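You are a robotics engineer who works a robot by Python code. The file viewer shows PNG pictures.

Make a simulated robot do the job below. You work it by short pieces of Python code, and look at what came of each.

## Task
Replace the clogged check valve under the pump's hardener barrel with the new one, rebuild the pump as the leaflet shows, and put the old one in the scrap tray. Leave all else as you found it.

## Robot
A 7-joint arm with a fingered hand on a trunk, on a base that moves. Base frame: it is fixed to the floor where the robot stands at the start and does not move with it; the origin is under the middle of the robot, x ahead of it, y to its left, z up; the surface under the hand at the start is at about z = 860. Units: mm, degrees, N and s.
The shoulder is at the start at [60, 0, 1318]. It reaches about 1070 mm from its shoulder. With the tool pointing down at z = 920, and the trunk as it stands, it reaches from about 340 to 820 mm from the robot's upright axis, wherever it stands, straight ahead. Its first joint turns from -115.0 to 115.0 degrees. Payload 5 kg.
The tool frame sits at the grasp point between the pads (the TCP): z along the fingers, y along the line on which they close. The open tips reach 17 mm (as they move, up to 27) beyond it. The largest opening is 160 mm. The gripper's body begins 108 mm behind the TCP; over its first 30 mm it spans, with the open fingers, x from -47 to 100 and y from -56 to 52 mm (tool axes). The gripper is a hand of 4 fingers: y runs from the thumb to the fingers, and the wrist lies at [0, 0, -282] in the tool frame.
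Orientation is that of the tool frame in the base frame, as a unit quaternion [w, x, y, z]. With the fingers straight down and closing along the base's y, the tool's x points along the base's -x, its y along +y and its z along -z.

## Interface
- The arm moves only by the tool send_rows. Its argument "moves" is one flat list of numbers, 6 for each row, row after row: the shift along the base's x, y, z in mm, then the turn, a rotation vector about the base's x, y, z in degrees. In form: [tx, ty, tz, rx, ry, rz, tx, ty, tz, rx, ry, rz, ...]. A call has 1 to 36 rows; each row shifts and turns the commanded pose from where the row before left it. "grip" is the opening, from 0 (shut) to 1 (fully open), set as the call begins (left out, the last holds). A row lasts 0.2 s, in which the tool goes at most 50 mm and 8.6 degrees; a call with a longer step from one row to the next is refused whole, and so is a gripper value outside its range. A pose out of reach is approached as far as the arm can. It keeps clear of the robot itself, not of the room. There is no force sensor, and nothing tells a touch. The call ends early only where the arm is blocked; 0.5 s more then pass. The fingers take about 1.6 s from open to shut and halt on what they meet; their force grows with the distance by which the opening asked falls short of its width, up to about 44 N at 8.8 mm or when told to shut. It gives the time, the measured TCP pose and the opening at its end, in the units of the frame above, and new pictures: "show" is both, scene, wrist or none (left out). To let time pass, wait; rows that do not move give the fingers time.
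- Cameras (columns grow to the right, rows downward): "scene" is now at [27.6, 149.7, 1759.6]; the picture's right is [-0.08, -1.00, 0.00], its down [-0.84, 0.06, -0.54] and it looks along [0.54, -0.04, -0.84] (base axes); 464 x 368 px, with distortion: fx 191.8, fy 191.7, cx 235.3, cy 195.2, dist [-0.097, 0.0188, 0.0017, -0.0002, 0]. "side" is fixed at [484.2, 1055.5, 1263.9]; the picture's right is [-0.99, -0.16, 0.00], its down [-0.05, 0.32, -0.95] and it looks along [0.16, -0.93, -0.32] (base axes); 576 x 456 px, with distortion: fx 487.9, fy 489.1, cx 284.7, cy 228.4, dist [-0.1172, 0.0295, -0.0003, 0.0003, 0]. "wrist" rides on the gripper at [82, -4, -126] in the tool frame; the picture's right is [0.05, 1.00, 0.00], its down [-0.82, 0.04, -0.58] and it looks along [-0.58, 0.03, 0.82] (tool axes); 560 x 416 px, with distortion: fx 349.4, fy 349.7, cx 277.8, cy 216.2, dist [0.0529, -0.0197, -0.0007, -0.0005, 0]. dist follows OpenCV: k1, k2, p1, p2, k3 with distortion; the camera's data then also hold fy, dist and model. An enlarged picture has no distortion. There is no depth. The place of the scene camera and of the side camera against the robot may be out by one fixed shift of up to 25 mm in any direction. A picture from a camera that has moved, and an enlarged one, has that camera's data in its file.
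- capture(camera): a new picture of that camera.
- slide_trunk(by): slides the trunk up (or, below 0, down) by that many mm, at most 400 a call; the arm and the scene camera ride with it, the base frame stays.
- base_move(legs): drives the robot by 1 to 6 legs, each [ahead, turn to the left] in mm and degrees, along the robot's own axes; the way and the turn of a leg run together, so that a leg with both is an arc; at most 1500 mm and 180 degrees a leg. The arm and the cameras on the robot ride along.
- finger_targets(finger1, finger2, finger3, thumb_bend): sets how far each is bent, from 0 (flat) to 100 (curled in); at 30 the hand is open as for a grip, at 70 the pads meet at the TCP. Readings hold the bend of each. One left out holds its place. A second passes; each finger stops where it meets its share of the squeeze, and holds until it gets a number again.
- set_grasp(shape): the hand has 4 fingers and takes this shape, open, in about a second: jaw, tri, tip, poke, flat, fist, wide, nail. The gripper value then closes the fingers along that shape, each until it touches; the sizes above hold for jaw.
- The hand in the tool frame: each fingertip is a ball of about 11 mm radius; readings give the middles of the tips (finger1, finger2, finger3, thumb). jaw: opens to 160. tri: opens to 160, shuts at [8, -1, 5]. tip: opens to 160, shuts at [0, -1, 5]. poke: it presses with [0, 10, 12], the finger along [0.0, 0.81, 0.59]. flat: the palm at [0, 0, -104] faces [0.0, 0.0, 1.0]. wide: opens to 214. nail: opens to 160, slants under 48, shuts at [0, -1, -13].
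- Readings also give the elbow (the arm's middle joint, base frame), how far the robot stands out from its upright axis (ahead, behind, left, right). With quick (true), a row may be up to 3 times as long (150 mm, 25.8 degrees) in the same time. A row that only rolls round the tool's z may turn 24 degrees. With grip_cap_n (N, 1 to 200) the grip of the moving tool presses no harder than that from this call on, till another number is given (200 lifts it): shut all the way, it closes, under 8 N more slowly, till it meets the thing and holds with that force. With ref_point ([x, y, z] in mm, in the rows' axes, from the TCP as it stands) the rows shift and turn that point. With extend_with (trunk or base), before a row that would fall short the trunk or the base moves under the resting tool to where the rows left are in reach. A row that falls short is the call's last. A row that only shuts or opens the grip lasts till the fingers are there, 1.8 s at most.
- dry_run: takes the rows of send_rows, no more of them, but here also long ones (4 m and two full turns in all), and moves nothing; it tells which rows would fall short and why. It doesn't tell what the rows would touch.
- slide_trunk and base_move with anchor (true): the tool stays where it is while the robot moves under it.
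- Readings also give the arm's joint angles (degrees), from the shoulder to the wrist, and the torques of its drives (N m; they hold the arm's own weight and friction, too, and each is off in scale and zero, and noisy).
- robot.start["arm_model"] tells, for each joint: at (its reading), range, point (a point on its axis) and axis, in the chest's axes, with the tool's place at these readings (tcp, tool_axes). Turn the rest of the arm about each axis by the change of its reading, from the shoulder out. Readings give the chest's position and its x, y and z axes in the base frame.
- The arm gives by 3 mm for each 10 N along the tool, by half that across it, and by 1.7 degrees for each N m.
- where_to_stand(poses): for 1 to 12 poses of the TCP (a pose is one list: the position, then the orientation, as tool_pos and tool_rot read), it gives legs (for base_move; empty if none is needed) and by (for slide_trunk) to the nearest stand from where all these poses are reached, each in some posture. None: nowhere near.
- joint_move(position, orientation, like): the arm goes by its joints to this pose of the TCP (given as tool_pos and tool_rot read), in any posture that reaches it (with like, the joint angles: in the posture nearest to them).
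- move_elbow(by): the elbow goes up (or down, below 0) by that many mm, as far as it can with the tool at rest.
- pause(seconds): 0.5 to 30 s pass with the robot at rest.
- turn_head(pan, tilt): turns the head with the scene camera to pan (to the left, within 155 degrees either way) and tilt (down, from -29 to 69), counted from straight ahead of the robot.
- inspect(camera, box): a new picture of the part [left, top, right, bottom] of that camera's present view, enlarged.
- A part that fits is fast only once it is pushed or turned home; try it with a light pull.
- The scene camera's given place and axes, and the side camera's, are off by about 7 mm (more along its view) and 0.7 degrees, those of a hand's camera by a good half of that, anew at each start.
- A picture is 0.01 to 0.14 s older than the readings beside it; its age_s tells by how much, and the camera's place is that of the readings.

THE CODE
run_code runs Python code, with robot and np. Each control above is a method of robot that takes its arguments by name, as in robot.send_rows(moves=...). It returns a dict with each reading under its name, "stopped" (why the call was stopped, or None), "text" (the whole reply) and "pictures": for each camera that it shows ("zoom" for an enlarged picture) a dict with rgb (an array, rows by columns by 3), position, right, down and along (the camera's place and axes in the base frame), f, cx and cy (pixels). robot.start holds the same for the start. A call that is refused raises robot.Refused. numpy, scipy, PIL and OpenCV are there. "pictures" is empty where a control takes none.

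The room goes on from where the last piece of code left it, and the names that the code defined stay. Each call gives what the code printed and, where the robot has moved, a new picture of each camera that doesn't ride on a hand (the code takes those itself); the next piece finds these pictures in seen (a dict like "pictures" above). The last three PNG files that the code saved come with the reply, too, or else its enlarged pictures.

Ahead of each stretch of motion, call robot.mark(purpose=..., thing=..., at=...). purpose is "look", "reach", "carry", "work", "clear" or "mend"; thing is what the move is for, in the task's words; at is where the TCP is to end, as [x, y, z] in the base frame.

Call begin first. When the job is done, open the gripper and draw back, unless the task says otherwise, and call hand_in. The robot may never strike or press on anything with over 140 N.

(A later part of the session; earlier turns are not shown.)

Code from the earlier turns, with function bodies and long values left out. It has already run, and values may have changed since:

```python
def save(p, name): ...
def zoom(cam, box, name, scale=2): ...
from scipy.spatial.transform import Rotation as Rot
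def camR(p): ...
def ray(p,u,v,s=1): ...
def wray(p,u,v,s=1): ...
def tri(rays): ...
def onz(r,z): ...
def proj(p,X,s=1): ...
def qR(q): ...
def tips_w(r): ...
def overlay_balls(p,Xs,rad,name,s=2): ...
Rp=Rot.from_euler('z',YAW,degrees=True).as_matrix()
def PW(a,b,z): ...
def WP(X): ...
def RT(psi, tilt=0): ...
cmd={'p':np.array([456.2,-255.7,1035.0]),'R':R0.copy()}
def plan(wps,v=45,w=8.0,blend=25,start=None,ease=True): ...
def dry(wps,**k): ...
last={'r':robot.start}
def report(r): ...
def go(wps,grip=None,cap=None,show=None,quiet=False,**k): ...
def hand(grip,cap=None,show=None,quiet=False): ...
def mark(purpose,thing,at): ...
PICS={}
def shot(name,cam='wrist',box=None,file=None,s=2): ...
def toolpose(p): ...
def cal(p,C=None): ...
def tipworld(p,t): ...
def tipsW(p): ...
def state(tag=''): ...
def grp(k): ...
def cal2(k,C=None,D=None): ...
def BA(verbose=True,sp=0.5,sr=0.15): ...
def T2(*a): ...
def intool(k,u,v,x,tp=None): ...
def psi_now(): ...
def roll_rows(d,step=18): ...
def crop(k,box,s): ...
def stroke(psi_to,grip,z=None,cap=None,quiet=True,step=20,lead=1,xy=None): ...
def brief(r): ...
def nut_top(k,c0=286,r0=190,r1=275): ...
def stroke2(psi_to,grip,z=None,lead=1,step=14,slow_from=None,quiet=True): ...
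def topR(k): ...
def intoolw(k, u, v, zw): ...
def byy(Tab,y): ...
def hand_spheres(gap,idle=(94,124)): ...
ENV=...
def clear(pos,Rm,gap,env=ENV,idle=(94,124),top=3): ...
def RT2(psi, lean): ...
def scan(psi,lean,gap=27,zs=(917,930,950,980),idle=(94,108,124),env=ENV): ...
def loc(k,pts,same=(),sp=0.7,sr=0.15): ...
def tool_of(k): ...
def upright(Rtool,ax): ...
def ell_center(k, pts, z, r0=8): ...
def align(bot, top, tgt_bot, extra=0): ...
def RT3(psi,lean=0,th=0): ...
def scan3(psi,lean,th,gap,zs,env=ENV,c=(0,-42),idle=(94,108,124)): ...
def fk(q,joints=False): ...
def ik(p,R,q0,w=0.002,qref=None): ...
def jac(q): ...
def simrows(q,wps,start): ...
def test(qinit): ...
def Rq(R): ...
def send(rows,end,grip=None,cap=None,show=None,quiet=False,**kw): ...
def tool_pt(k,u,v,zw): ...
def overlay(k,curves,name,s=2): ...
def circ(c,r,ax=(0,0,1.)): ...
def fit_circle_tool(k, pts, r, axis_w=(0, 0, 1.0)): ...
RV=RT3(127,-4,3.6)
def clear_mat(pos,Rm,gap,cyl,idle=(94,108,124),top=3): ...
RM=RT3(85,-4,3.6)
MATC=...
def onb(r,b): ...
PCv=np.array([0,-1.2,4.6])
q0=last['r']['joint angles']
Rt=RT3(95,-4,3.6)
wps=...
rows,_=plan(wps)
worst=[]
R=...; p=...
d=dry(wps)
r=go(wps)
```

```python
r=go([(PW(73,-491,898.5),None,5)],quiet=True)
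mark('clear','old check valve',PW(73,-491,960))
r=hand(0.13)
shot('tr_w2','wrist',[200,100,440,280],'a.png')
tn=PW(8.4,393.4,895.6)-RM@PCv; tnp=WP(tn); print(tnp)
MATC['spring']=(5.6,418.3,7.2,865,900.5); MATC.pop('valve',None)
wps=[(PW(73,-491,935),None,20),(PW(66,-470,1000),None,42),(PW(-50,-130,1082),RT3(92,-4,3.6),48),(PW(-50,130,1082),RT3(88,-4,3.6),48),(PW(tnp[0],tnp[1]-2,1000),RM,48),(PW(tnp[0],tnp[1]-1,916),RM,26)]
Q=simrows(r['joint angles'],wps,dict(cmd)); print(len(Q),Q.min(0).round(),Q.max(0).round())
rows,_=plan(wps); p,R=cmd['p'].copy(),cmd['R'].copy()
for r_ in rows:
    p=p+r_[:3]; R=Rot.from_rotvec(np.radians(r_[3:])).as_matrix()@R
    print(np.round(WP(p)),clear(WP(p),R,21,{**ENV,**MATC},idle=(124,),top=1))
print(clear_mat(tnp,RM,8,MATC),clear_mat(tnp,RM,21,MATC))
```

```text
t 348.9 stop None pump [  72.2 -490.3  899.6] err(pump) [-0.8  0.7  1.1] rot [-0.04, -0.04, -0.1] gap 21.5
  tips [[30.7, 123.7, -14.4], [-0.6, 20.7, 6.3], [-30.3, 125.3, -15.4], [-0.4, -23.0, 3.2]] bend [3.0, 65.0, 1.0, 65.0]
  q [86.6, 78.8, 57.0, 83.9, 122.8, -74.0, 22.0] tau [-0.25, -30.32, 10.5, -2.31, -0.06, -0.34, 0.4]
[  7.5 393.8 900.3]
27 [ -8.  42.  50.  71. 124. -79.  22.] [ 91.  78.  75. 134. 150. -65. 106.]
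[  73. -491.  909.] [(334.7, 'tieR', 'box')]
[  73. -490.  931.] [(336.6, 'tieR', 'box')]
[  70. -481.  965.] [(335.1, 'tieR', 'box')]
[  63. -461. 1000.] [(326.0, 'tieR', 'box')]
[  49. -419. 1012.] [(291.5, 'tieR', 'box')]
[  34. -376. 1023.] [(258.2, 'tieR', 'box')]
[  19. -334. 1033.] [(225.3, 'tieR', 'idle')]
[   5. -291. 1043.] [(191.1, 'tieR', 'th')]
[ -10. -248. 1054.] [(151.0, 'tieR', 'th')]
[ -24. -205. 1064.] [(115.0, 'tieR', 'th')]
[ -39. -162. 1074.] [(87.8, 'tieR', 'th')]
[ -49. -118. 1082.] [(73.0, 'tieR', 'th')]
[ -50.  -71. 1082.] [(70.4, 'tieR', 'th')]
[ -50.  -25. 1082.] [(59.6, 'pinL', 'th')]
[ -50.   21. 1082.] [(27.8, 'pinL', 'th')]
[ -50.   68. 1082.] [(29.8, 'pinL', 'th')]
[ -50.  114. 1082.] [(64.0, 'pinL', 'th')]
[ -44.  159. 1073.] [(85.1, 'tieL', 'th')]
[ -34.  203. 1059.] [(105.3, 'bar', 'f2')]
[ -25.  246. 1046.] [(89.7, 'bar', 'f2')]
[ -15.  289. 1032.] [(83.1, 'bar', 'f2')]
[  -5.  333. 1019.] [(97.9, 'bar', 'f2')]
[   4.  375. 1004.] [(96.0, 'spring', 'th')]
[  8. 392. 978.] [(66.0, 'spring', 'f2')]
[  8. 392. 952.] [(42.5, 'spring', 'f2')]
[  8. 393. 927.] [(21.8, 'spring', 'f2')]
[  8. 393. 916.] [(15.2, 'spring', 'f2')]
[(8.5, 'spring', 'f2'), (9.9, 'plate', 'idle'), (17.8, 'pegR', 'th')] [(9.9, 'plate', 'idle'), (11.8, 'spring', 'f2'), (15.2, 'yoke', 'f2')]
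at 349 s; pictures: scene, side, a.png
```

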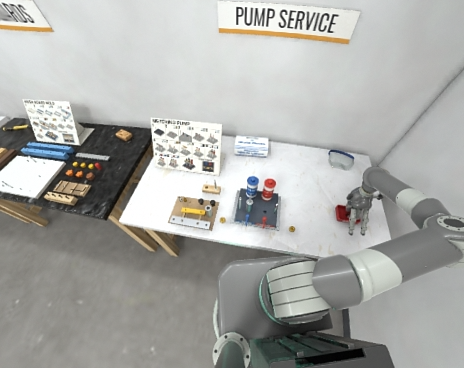

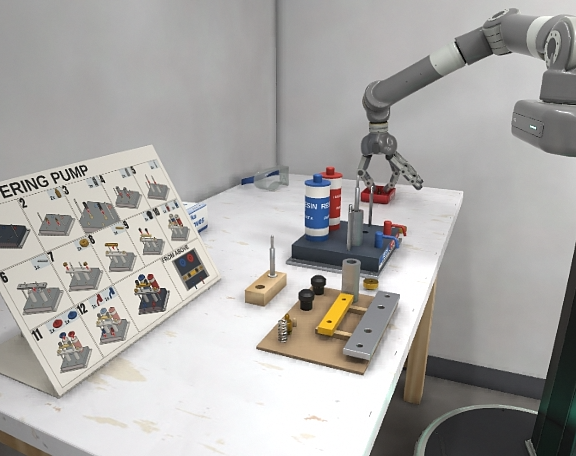

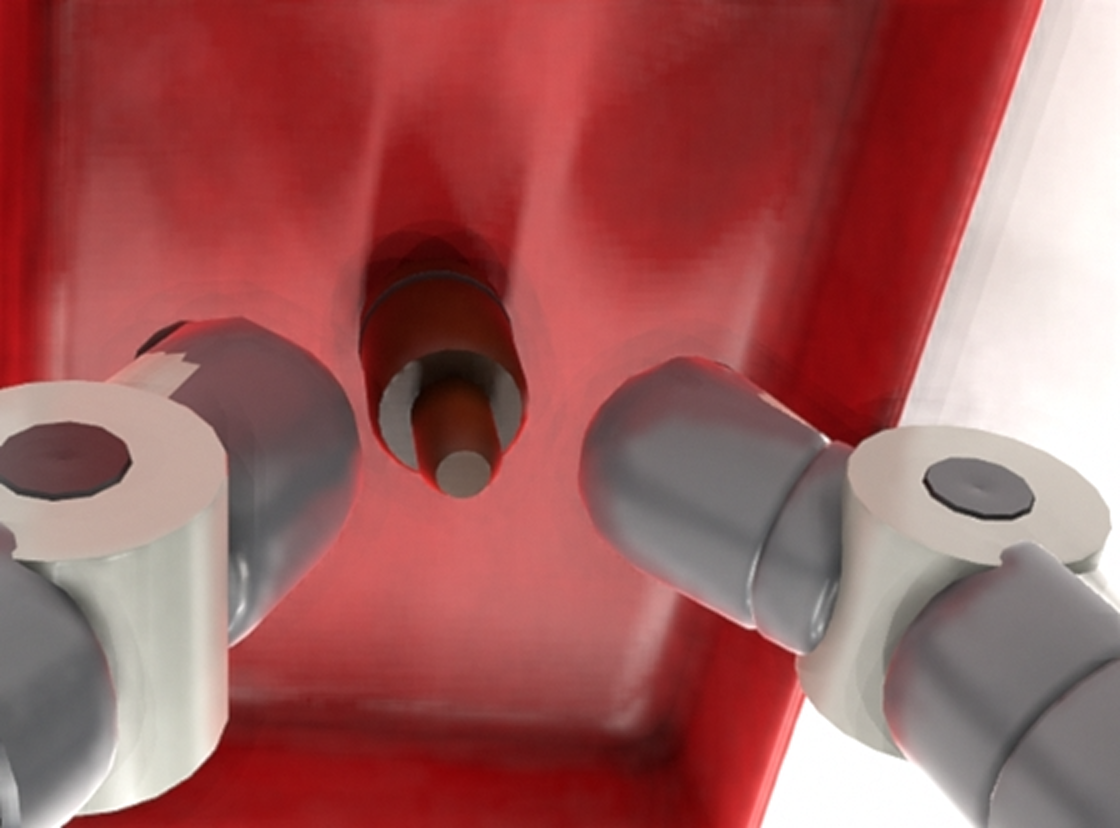

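```python
mark('reach','new check valve',tn)
r=go(wps)
shot('nv_w','wrist',[200,100,440,280],'a.png')
shot('nv_s','side',[250,290,320,346],'b.png')
shot('hole_sc','scene',[244,180,294,230],'c.png')
state()
```

```text
t 354.7 stop None pump [  7.6 393.3 916.9] err(pump) [0.1 0.5 0.9] rot [-0.08, -0.02, -0.09] gap 21.5
  tips [[30.1, 124.4, -14.8], [-0.6, 20.7, 6.3], [-30.3, 125.3, -15.4], [-0.4, -23.0, 3.2]] bend [2.0, 65.0, 1.0, 65.0]
  q [-8.0, 76.4, 49.8, 70.7, 144.6, -74.7, 104.2] tau [0.1, -33.23, 9.19, -4.11, 0.25, -0.04, 0.33]
 cam-derived TCP [  8.3 394.5 915.3] err [ 0.8  1.7 -0.7] rot [-0.09, 0.04, -0.09]
at 355 s; pictures: scene, side, a.png, b.png, c.png
```

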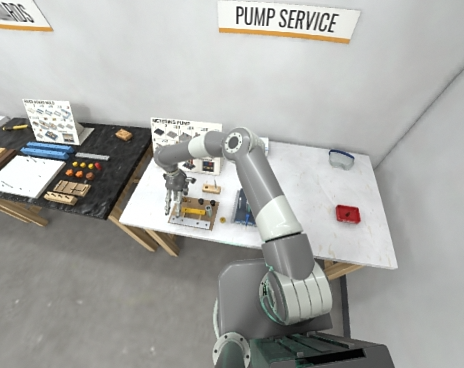

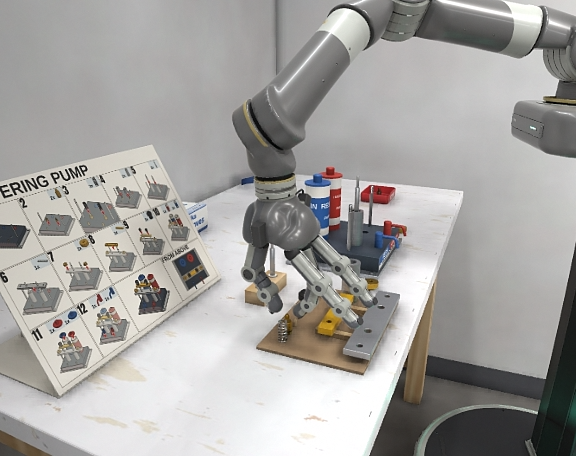

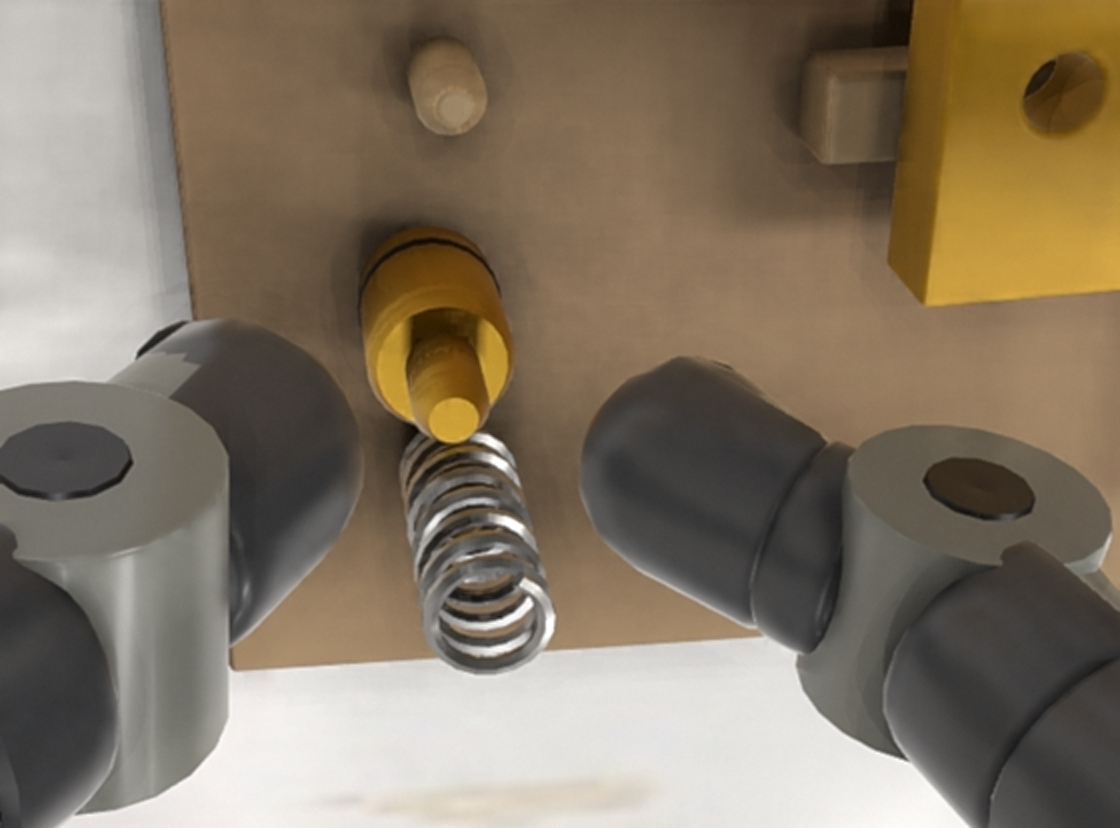

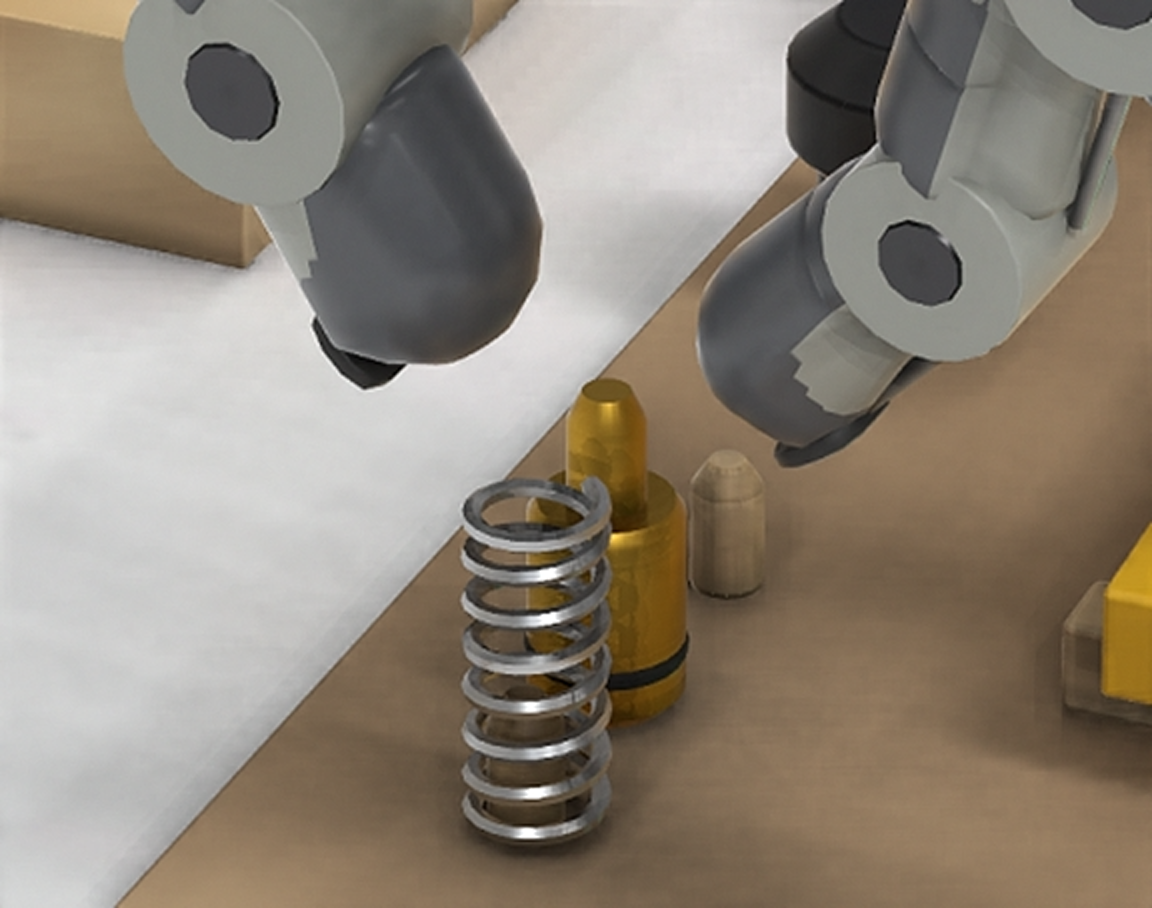

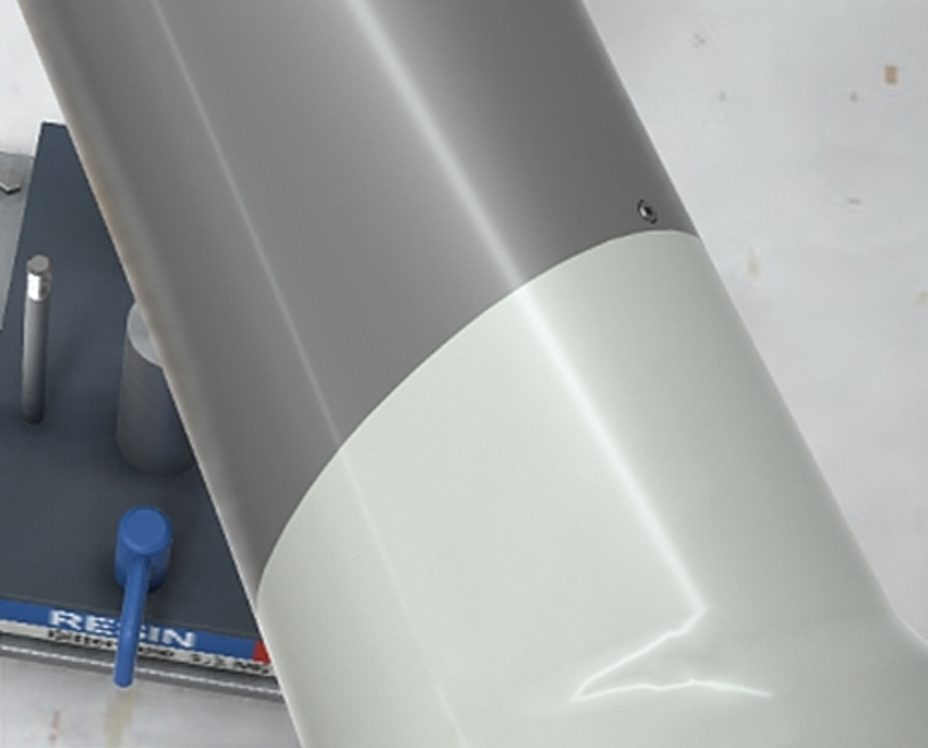

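```python
def rel(k,u,v,dz):
    # point on the ray of a wrist picture at dz under/over the TCP: (tool coords, pump-axis offset)
    p=PICS[k]; tp,Rm=toolpose(p); X=onz(wray(cal(p),u,v,2),tp[2]+dz); return Rm.T@(X-tp), Rp.T@(X-tp)
print('old valve tip in hand',rel('ov_w2',464,482,923.6-924.3))
for z in (915.5,916.2,916.9): print(z,'new valve tip',rel('nv_w',453,420,899.9-z)[1])
print('pinch',Rp.T@RM@PCv)
loc('nv_w',[('valve',453,420),('pegR',453,104)])
print(WP(tool_of('nv_w')[0]),WP(cmd['p']))
```

```text
old valve tip in hand (array([ 1. , -0.3,  0.8]), array([ 0.8, -0.7, -0.7]))
915.5 new valve tip [ -0.4   0.4 -15.6]
916.2 new valve tip [ -0.4   0.8 -16.3]
916.9 new valve tip [ -0.5   1.2 -17. ]
pinch [ 0.9 -0.4 -4.7]
loc nv_w [0.4, -0.94, -0.66] [-0.01, 0.0, -0.01] res [-0.14, -0.21, 0.08, 0.07]
[  8.7 393.6 914.7] [  7.5 392.8 916. ]
at 355 s; pictures: none, as the robot has not moved
```

```python
r=go([(PW(7.9,393.8,907),None,9),(PW(8.0,393.8,900.2),None,7)],blend=3,quiet=True)
r=hand(0,30)
NV_grasp=dict(cmd)
shot('nv_w2','wrist',[200,100,440,280],'a.png')
shot('nv_s2','side',[250,290,320,346],'b.png')
```

```text
t 357.0 stop None pump [  8.5 395.  900.8] err(pump) [0.5 1.2 0.6] rot [0.26, -0.16, -0.16] gap 5.2
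  tips [[30.2, 119.0, -10.3], [0.0, 13.0, 5.8], [-30.0, 122.3, -11.0], [-0.1, -14.5, 4.5]] bend [6.0, 69.0, 4.0, 69.0]
  q [-8.6, 77.9, 49.2, 69.5, 143.7, -73.7, 103.6] tau [-0.25, -33.68, 8.51, -3.3, 0.27, -0.24, 0.39]
at 357 s; pictures: scene, side, a.png, b.png
```

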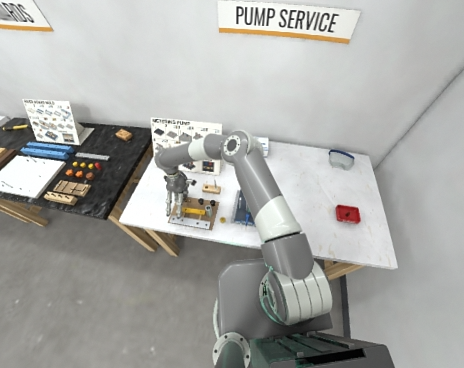

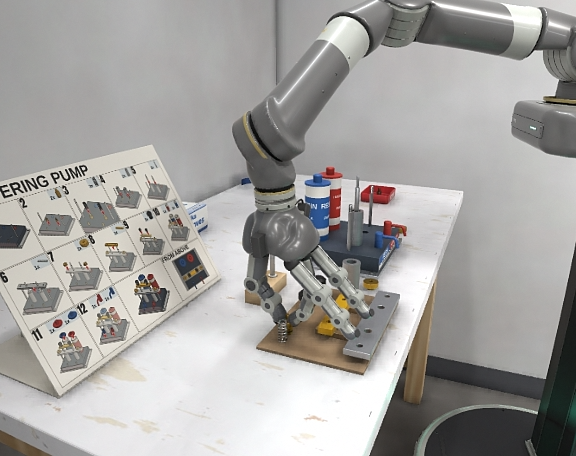

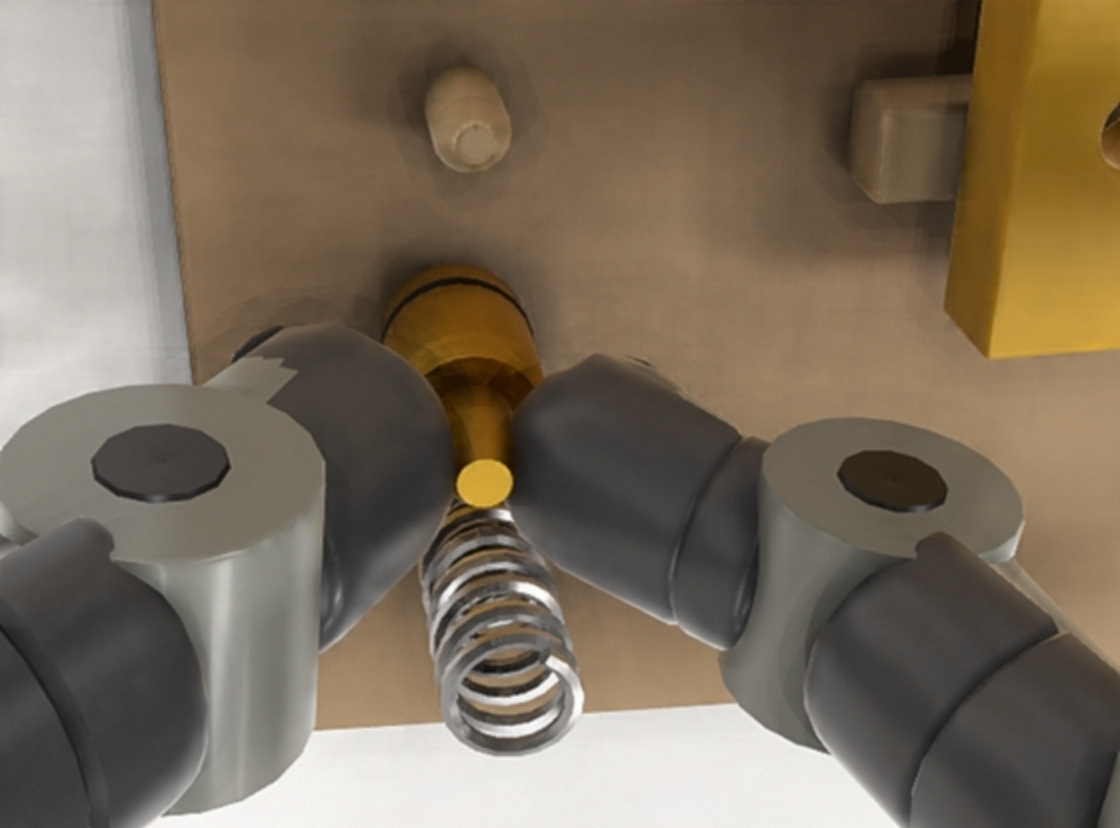

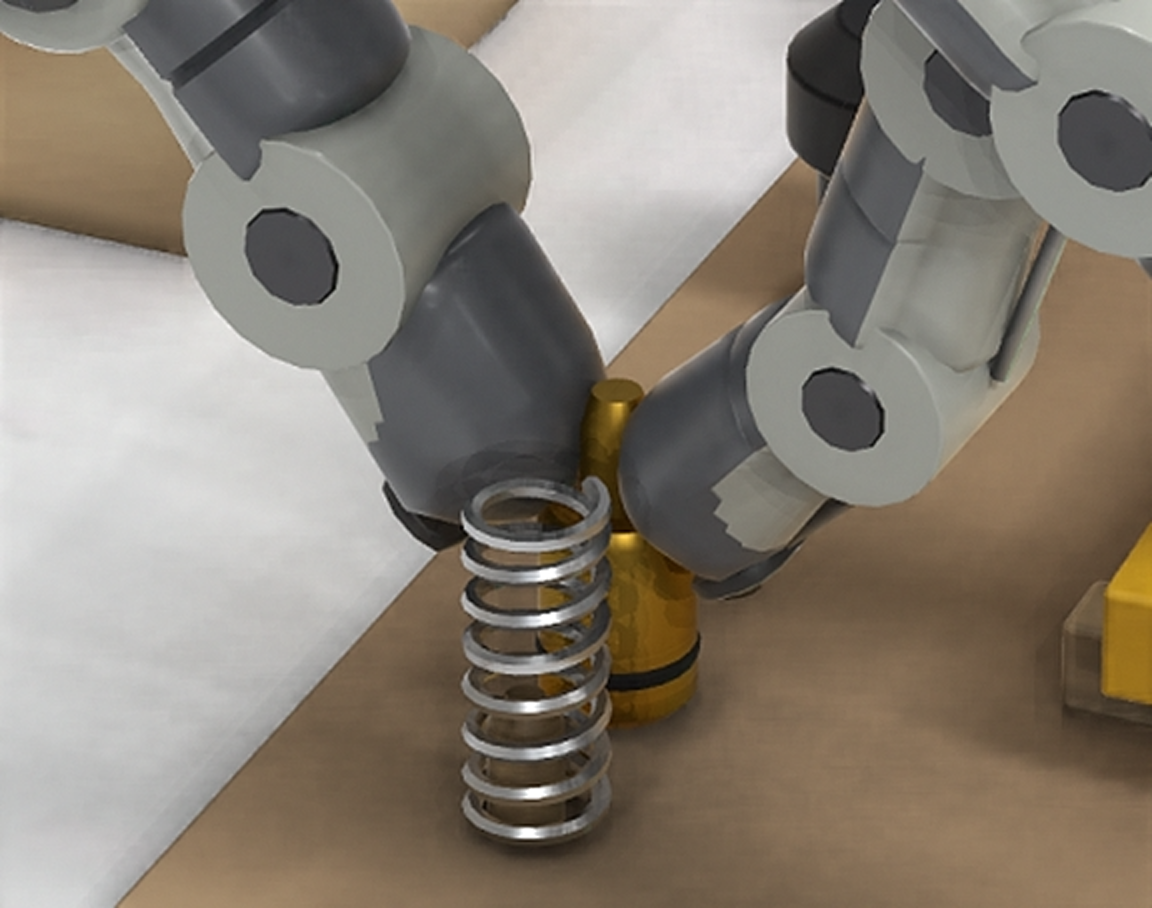

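```python
tt,tw=rel('nv_w2',484,483,-0.6); print(tt,tw)
vb_t=tt+RM.T@np.array([0,0,-34.3]); print('bottom in tool',vb_t)
HOLE=PW(-0.5,-41.6,899)
tg=WP(HOLE-RV@vb_t); print(tg)
p0=WP(cmd['p'])
wps=[(PW(p0[0],p0[1],940),None,16),(PW(p0[0],p0[1]-4,1005),None,36),(PW(-50,150,1082),RT3(95,-4,3.6),44),(PW(-50,10,1092),RT3(112,-4,3.6),44),(PW(-6,tg[1]-1,1078),RV,40),(PW(tg[0],tg[1]-1,1000),RV,36),(PW(tg[0],tg[1]-1,941),RV,24)]
Q=simrows(r['joint angles'],wps,dict(cmd)); print(len(Q),Q.min(0).round(),Q.max(0).round())
rows,_=plan(wps); p,R=cmd['p'].copy(),cmd['R'].copy(); worst=[]
for r_ in rows:
    p=p+r_[:3]; R=Rot.from_rotvec(np.radians(r_[3:])).as_matrix()@R
    worst.append(clear(WP(p),R,8,{**ENV,**MATC},idle=(94,),top=1)[0])
print(sorted(worst)[:4])
assert sorted(worst)[0][0]>7
mark('carry','new check valve',PW(tg[0],tg[1],924))
r=go(wps)
shot('nv_w3','wrist',[200,100,440,280],'a.png')
shot('nv_s3','side',[345,200,395,240],'b.png')
shot('nv_wf','wrist',None,'c.png')
```

```text
[1.  1.5 0.8] [-1.7 -0.9 -0.6]
bottom in tool [-1.4 -0.6 34.9]
[  0.1 -39.8 933.9]
21 [ -8.  44.  49.  70. 113. -79.  51.] [ 63.  77.  76. 130. 150. -67. 105.]
[(8.9, 'spring', 'f2'), (14.9, 'lidR', 'th'), (15.6, 'spR', 'f2'), (16.1, 'lidR', 'th')]
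t 361.7 stop None pump [ -1.1 -40.8 942.6] err(pump) [-1.2  0.   1.6] rot [0.07, 0.03, -0.07] gap 4.4
  tips [[30.0, 93.9, 3.1], [0.1, 11.7, 5.4], [-29.9, 95.3, 4.1], [0.4, -11.9, 3.3]] bend [27.0, 70.0, 27.0, 70.0]
  q [55.8, 66.7, 60.6, 125.0, 112.8, -68.9, 58.7] tau [-0.4, -21.29, 9.09, -1.41, 0.1, -0.27, 0.42]
at 362 s; pictures: scene, side, a.png, b.png, c.png
```

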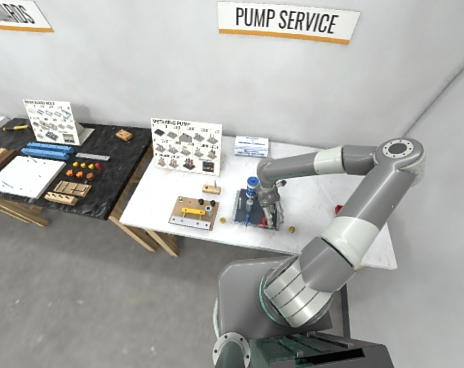

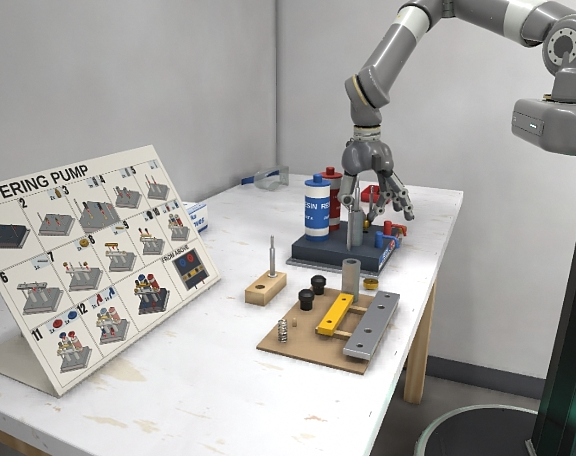

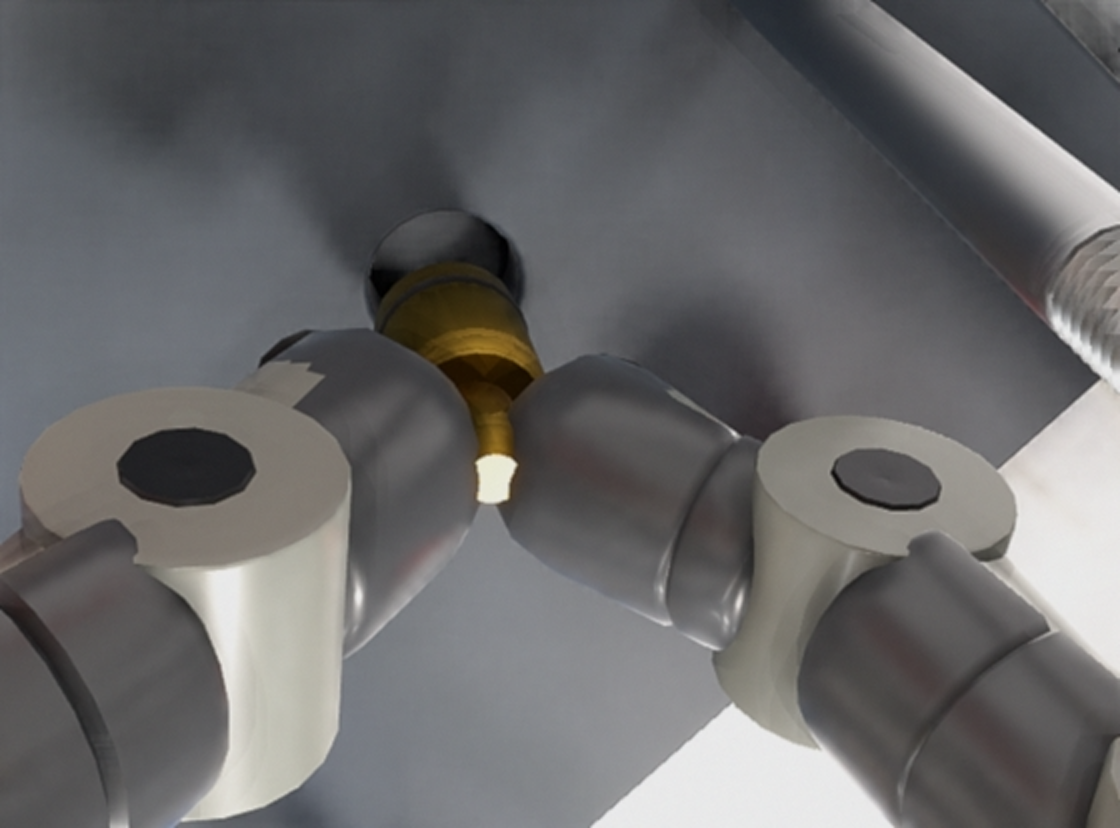

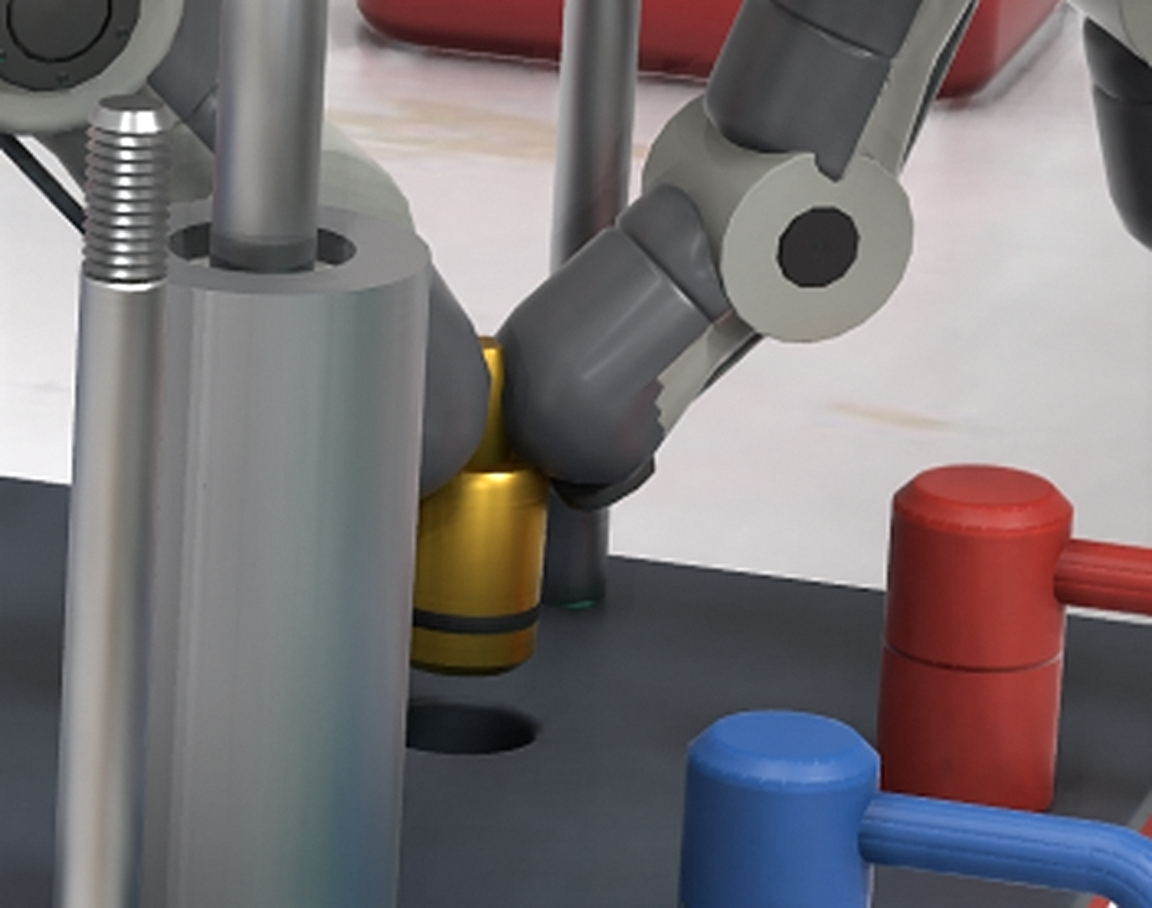

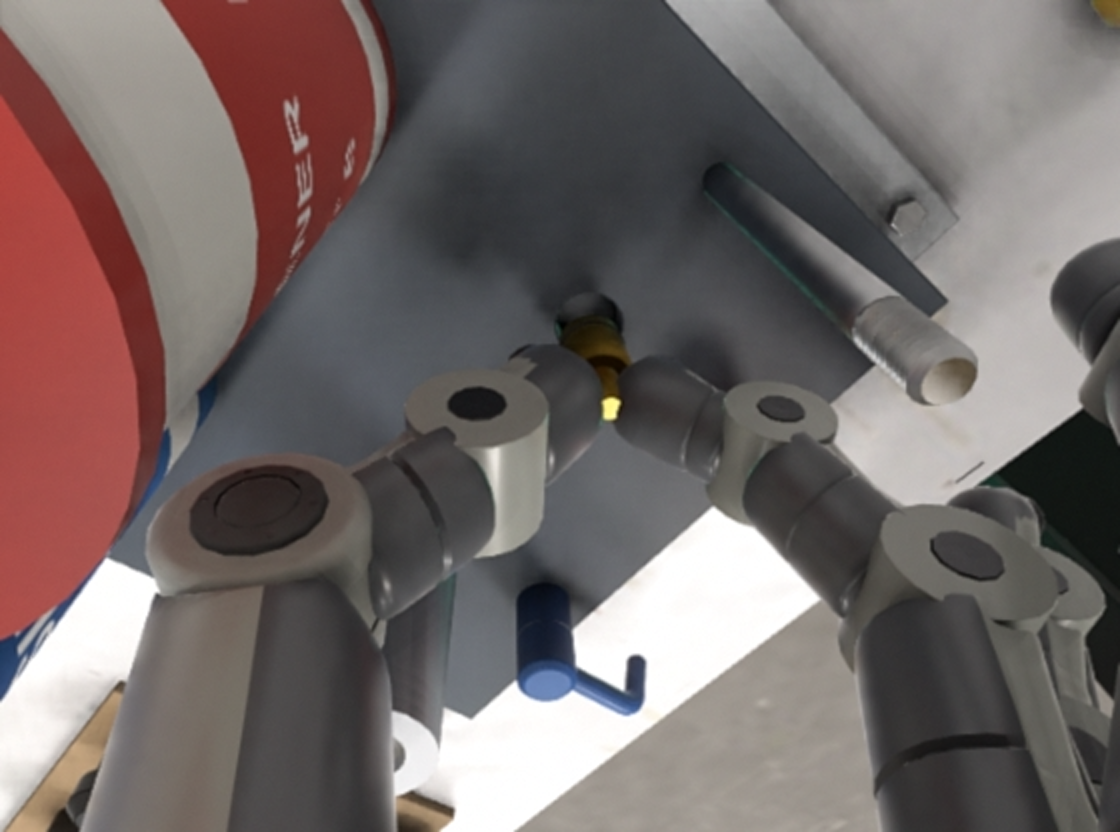

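```python
loc('nv_wf',[('nutR',947,380),('spB',547,679)],same=['nv_w3'])
ch,rh=ell_center('nv_w3',[(365,290),(371,255),(398,223),(443,209),(490,221),(517,250),(525,283)],899,9); print('hole',WP(ch),rh)
print('hole from the side',onb(wray(cal2('nv_s3'),459,727,2),WP(ch)[1]),'edge',onb(wray(cal2('nv_s3'),540,729,2),WP(ch)[1]))
print('O-ring from the side',onb(wray(cal2('nv_s3'),467,604,2),-41),'edge',onb(wray(cal2('nv_s3'),540,606,2),-41))
for z in (911,912,913,914):
    c,rr=ell_center('nv_w3',[(382,312),(400,291),(425,280),(455,277),(485,283),(510,300),(520,322)],z,8.3); print(z,WP(c),round(rr,2),proj(cal2('nv_s3'),c,2))
X,e=T2(('nv_w3',495,478),('nv_s3',487,343)); print('tip',WP(X),e)
overlay('nv_s3',[circ(ch,rh)],'a.png')
```

```text
loc nv_wf [-0.62, 0.45, 1.65] [0.25, 0.17, 0.09] res [-0.04, -0.2, 0.08, 0.39]
hole [ -0.1 -41.1 899. ] 9.103900238406915
hole from the side [ -0.8 -41.1 899.9] edge [ -9.2 -41.1 900.9]
O-ring from the side [ -0.9 -41.  913.3] edge [ -8.5 -41.  914.2]
911 [ -0.9 -39.  911. ] 8.36 [[460.5 631.3]]
912 [ -0.5 -39.3 912. ] 8.3 [[458.1 620.7]]
913 [ -0.1 -39.6 913. ] 8.25 [[455.6 610.1]]
914 [  0.3 -39.9 914. ] 8.2 [[453.2 599.6]]
tip [ -1.2 -41.  941.4] [0.2, 0.2]
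at 362 s; pictures: a.png
```

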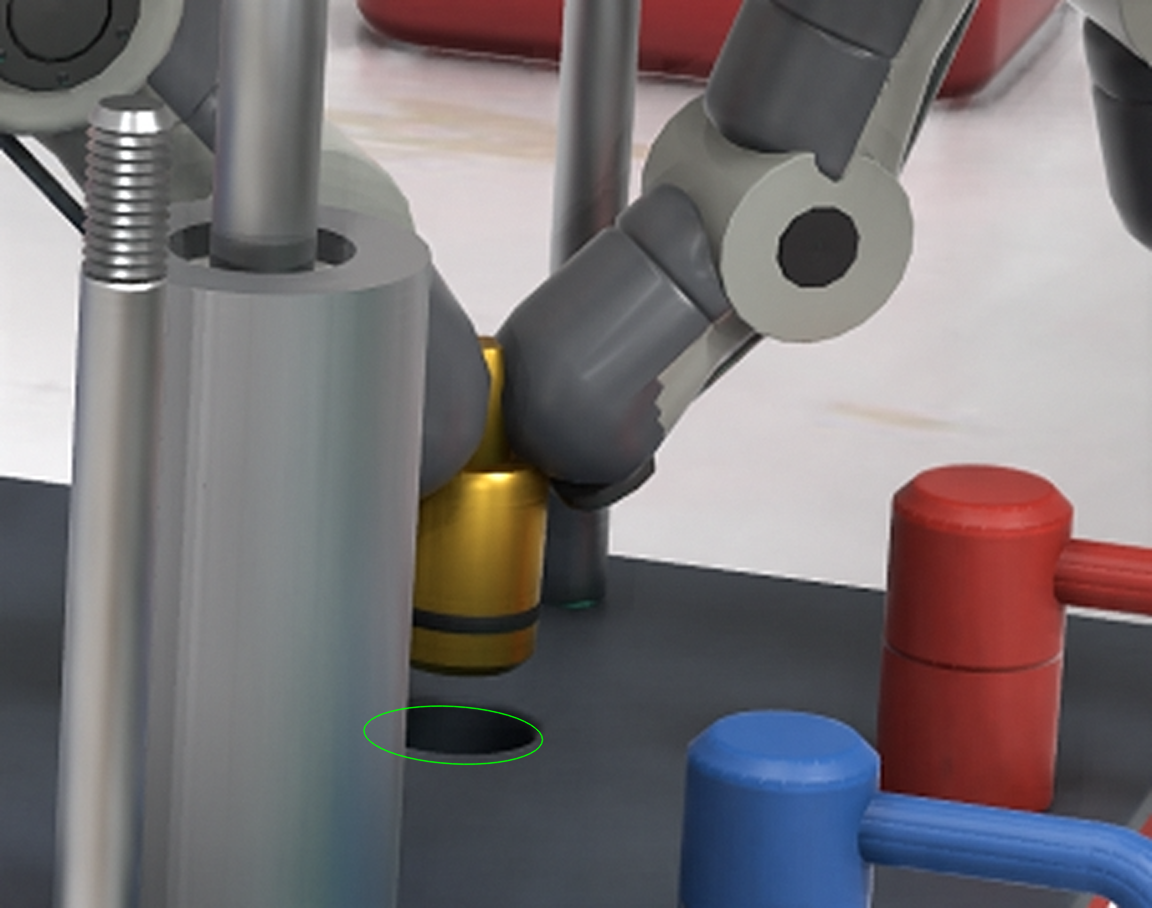

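```python
bot=PW(0.2,-39.5,907); top=PW(-1.2,-41.0,941.4)
for ex in (0,-1):
    p1,R1=align(bot,top,PW(0.1,-41.3,903),ex)
    print(ex,WP(p1),np.round(Rp.T@np.degrees(Rot.from_matrix(R1@cmd['R'].T).as_rotvec()),2),clear(WP(p1)-[0,0,14],R1,6,top=4),clear(WP(p1)-[0,0,14],R1,21,top=4))
```

```text
0 [  1.4 -41.1 937. ] [-2.5  2.3  0. ] [(7.5, 'tieR', 'idle'), (9.9, 'spR', 'f2'), (10.3, 'lidR', 'palm'), (13.4, 'pinL', 'palm')] [(7.5, 'tieR', 'idle'), (10.1, 'spR', 'f2'), (10.3, 'lidR', 'palm'), (13.4, 'pinL', 'palm')]
-1 [  1.  -41.5 937. ] [-1.8  1.6  0. ] [(8.1, 'tieR', 'idle'), (9.9, 'spR', 'f2'), (11.5, 'lidR', 'palm'), (13.3, 'spR3', 'idle')] [(8.1, 'tieR', 'idle'), (10.2, 'spR', 'f2'), (11.5, 'lidR', 'palm'), (13.3, 'spR3', 'idle')]
at 362 s; pictures: none, as the robot has not moved
```

```python
p1,R1=align(bot,top,PW(0.1,-41.4,903.5),-0.5)
mark('carry','new check valve',p1-[0,0,14.5])
r=go([(p1,R1,3),(p1-[0,0,14.5],R1,4)],blend=1.5,w=2)
shot('nv_w4','wrist',[200,100,440,280],'a.png')
shot('nv_s4','side',[345,200,395,240],'b.png')
```

```text
t 363.4 stop None pump [  0.2 -38.9 924.7] err(pump) [-1.   2.5  1.7] rot [-0.02, 0.03, -0.12] gap 4.3
  tips [[30.0, 93.9, 3.1], [-0.1, 11.2, 5.9], [-30.0, 93.8, 5.1], [0.4, -11.9, 3.3]] bend [27.0, 70.0, 27.0, 69.0]
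  q [52.4, 68.5, 58.3, 121.9, 114.2, -70.9, 58.9] tau [-0.35, -21.78, 8.7, -0.76, 0.13, -0.11, 0.45]
at 363 s; pictures: scene, side, a.png, b.png
```

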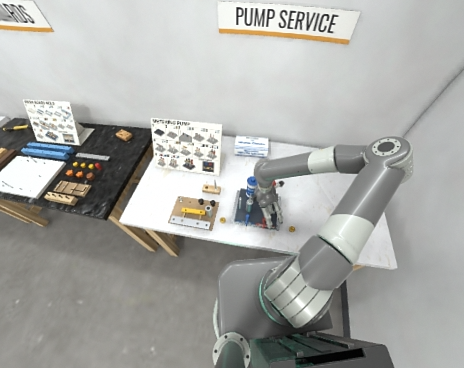

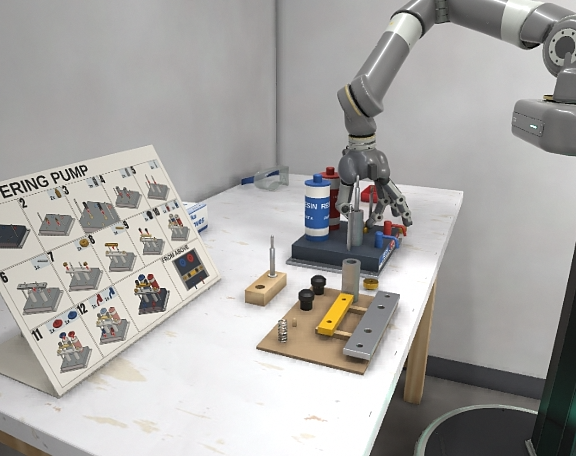

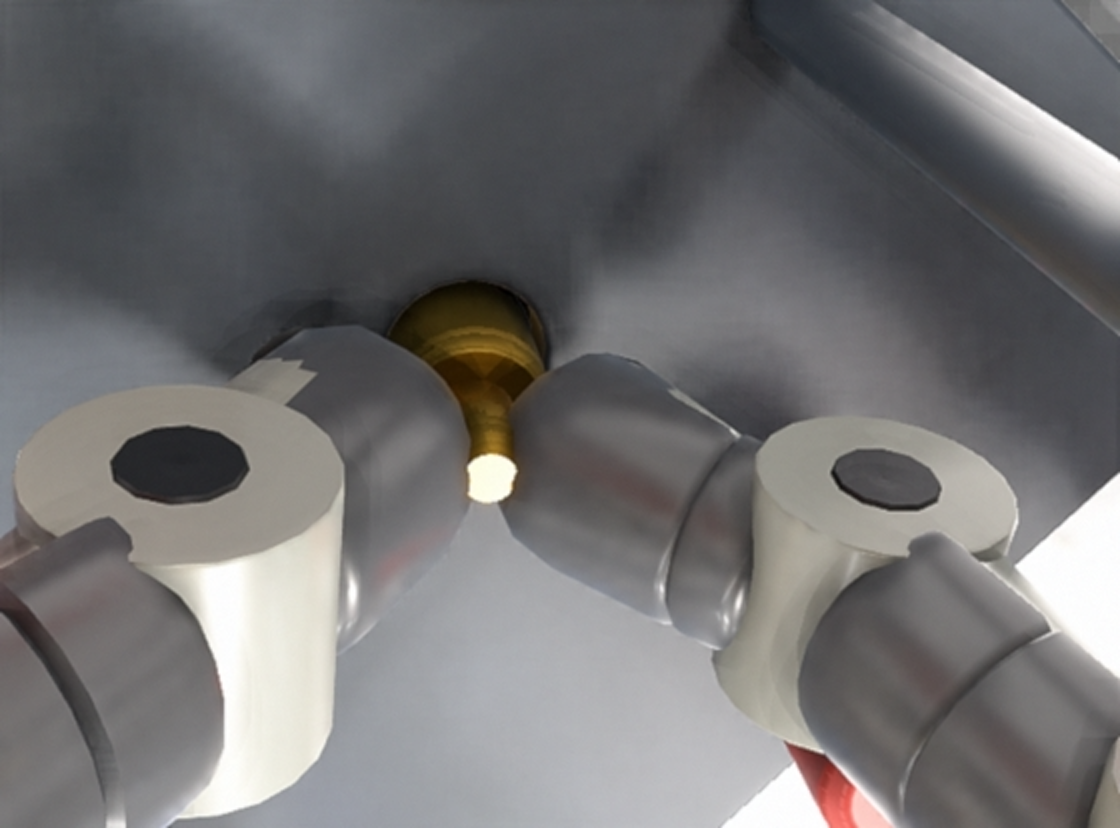

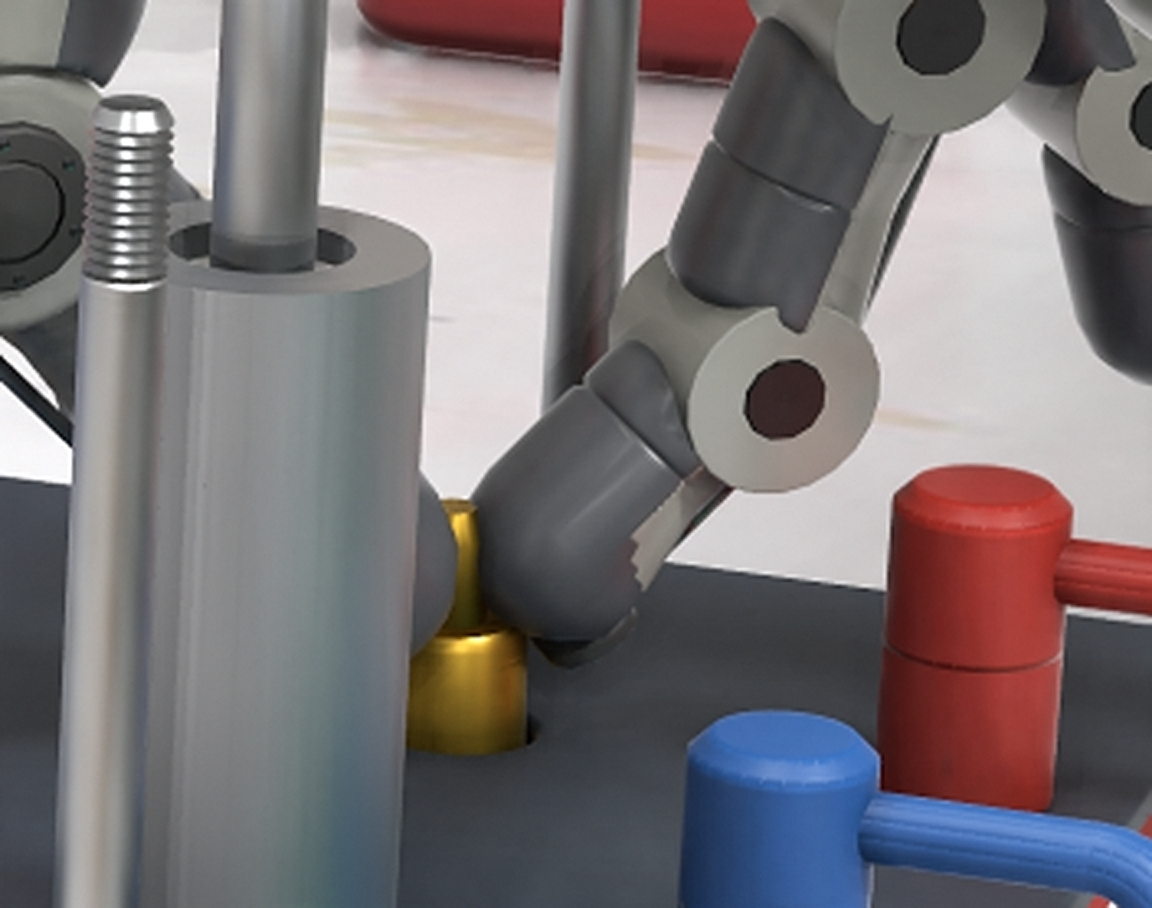

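```python
print('old tip px',proj(cal2('nv_s4'),PW(0.1,-41.6,923.6),2),'new',onb(wray(cal2('nv_s4'),458,507,2),-41.2))
mark('work','new check valve',cmd['p']-[0,0,2.5])
r=go([(cmd['p']+Rp@np.array([-0.6,-0.8,-2.5]),None,2)])
shot('nv_w5','wrist',[200,100,440,280],'a.png')
shot('nv_s5','side',[345,200,395,240],'b.png')
```

```text
old tip px [[464.7 506.2]] new [  0.7 -41.2 923.6]
t 364.0 stop None pump [  0.6 -40.9 923.6] err(pump) [0.  1.4 3.1] rot [0.09, -0.0, -0.06] gap 4.3
  tips [[30.0, 93.9, 3.1], [0.5, 12.2, 4.5], [-30.0, 93.8, 5.1], [0.1, -11.1, 1.9]] bend [27.0, 70.0, 27.0, 70.0]
  q [52.5, 68.5, 58.2, 121.9, 114.0, -70.7, 58.8] tau [0.57, -19.43, 6.28, -0.82, -0.1, -0.3, 0.34]
at 364 s; pictures: scene, side, a.png, b.png
```

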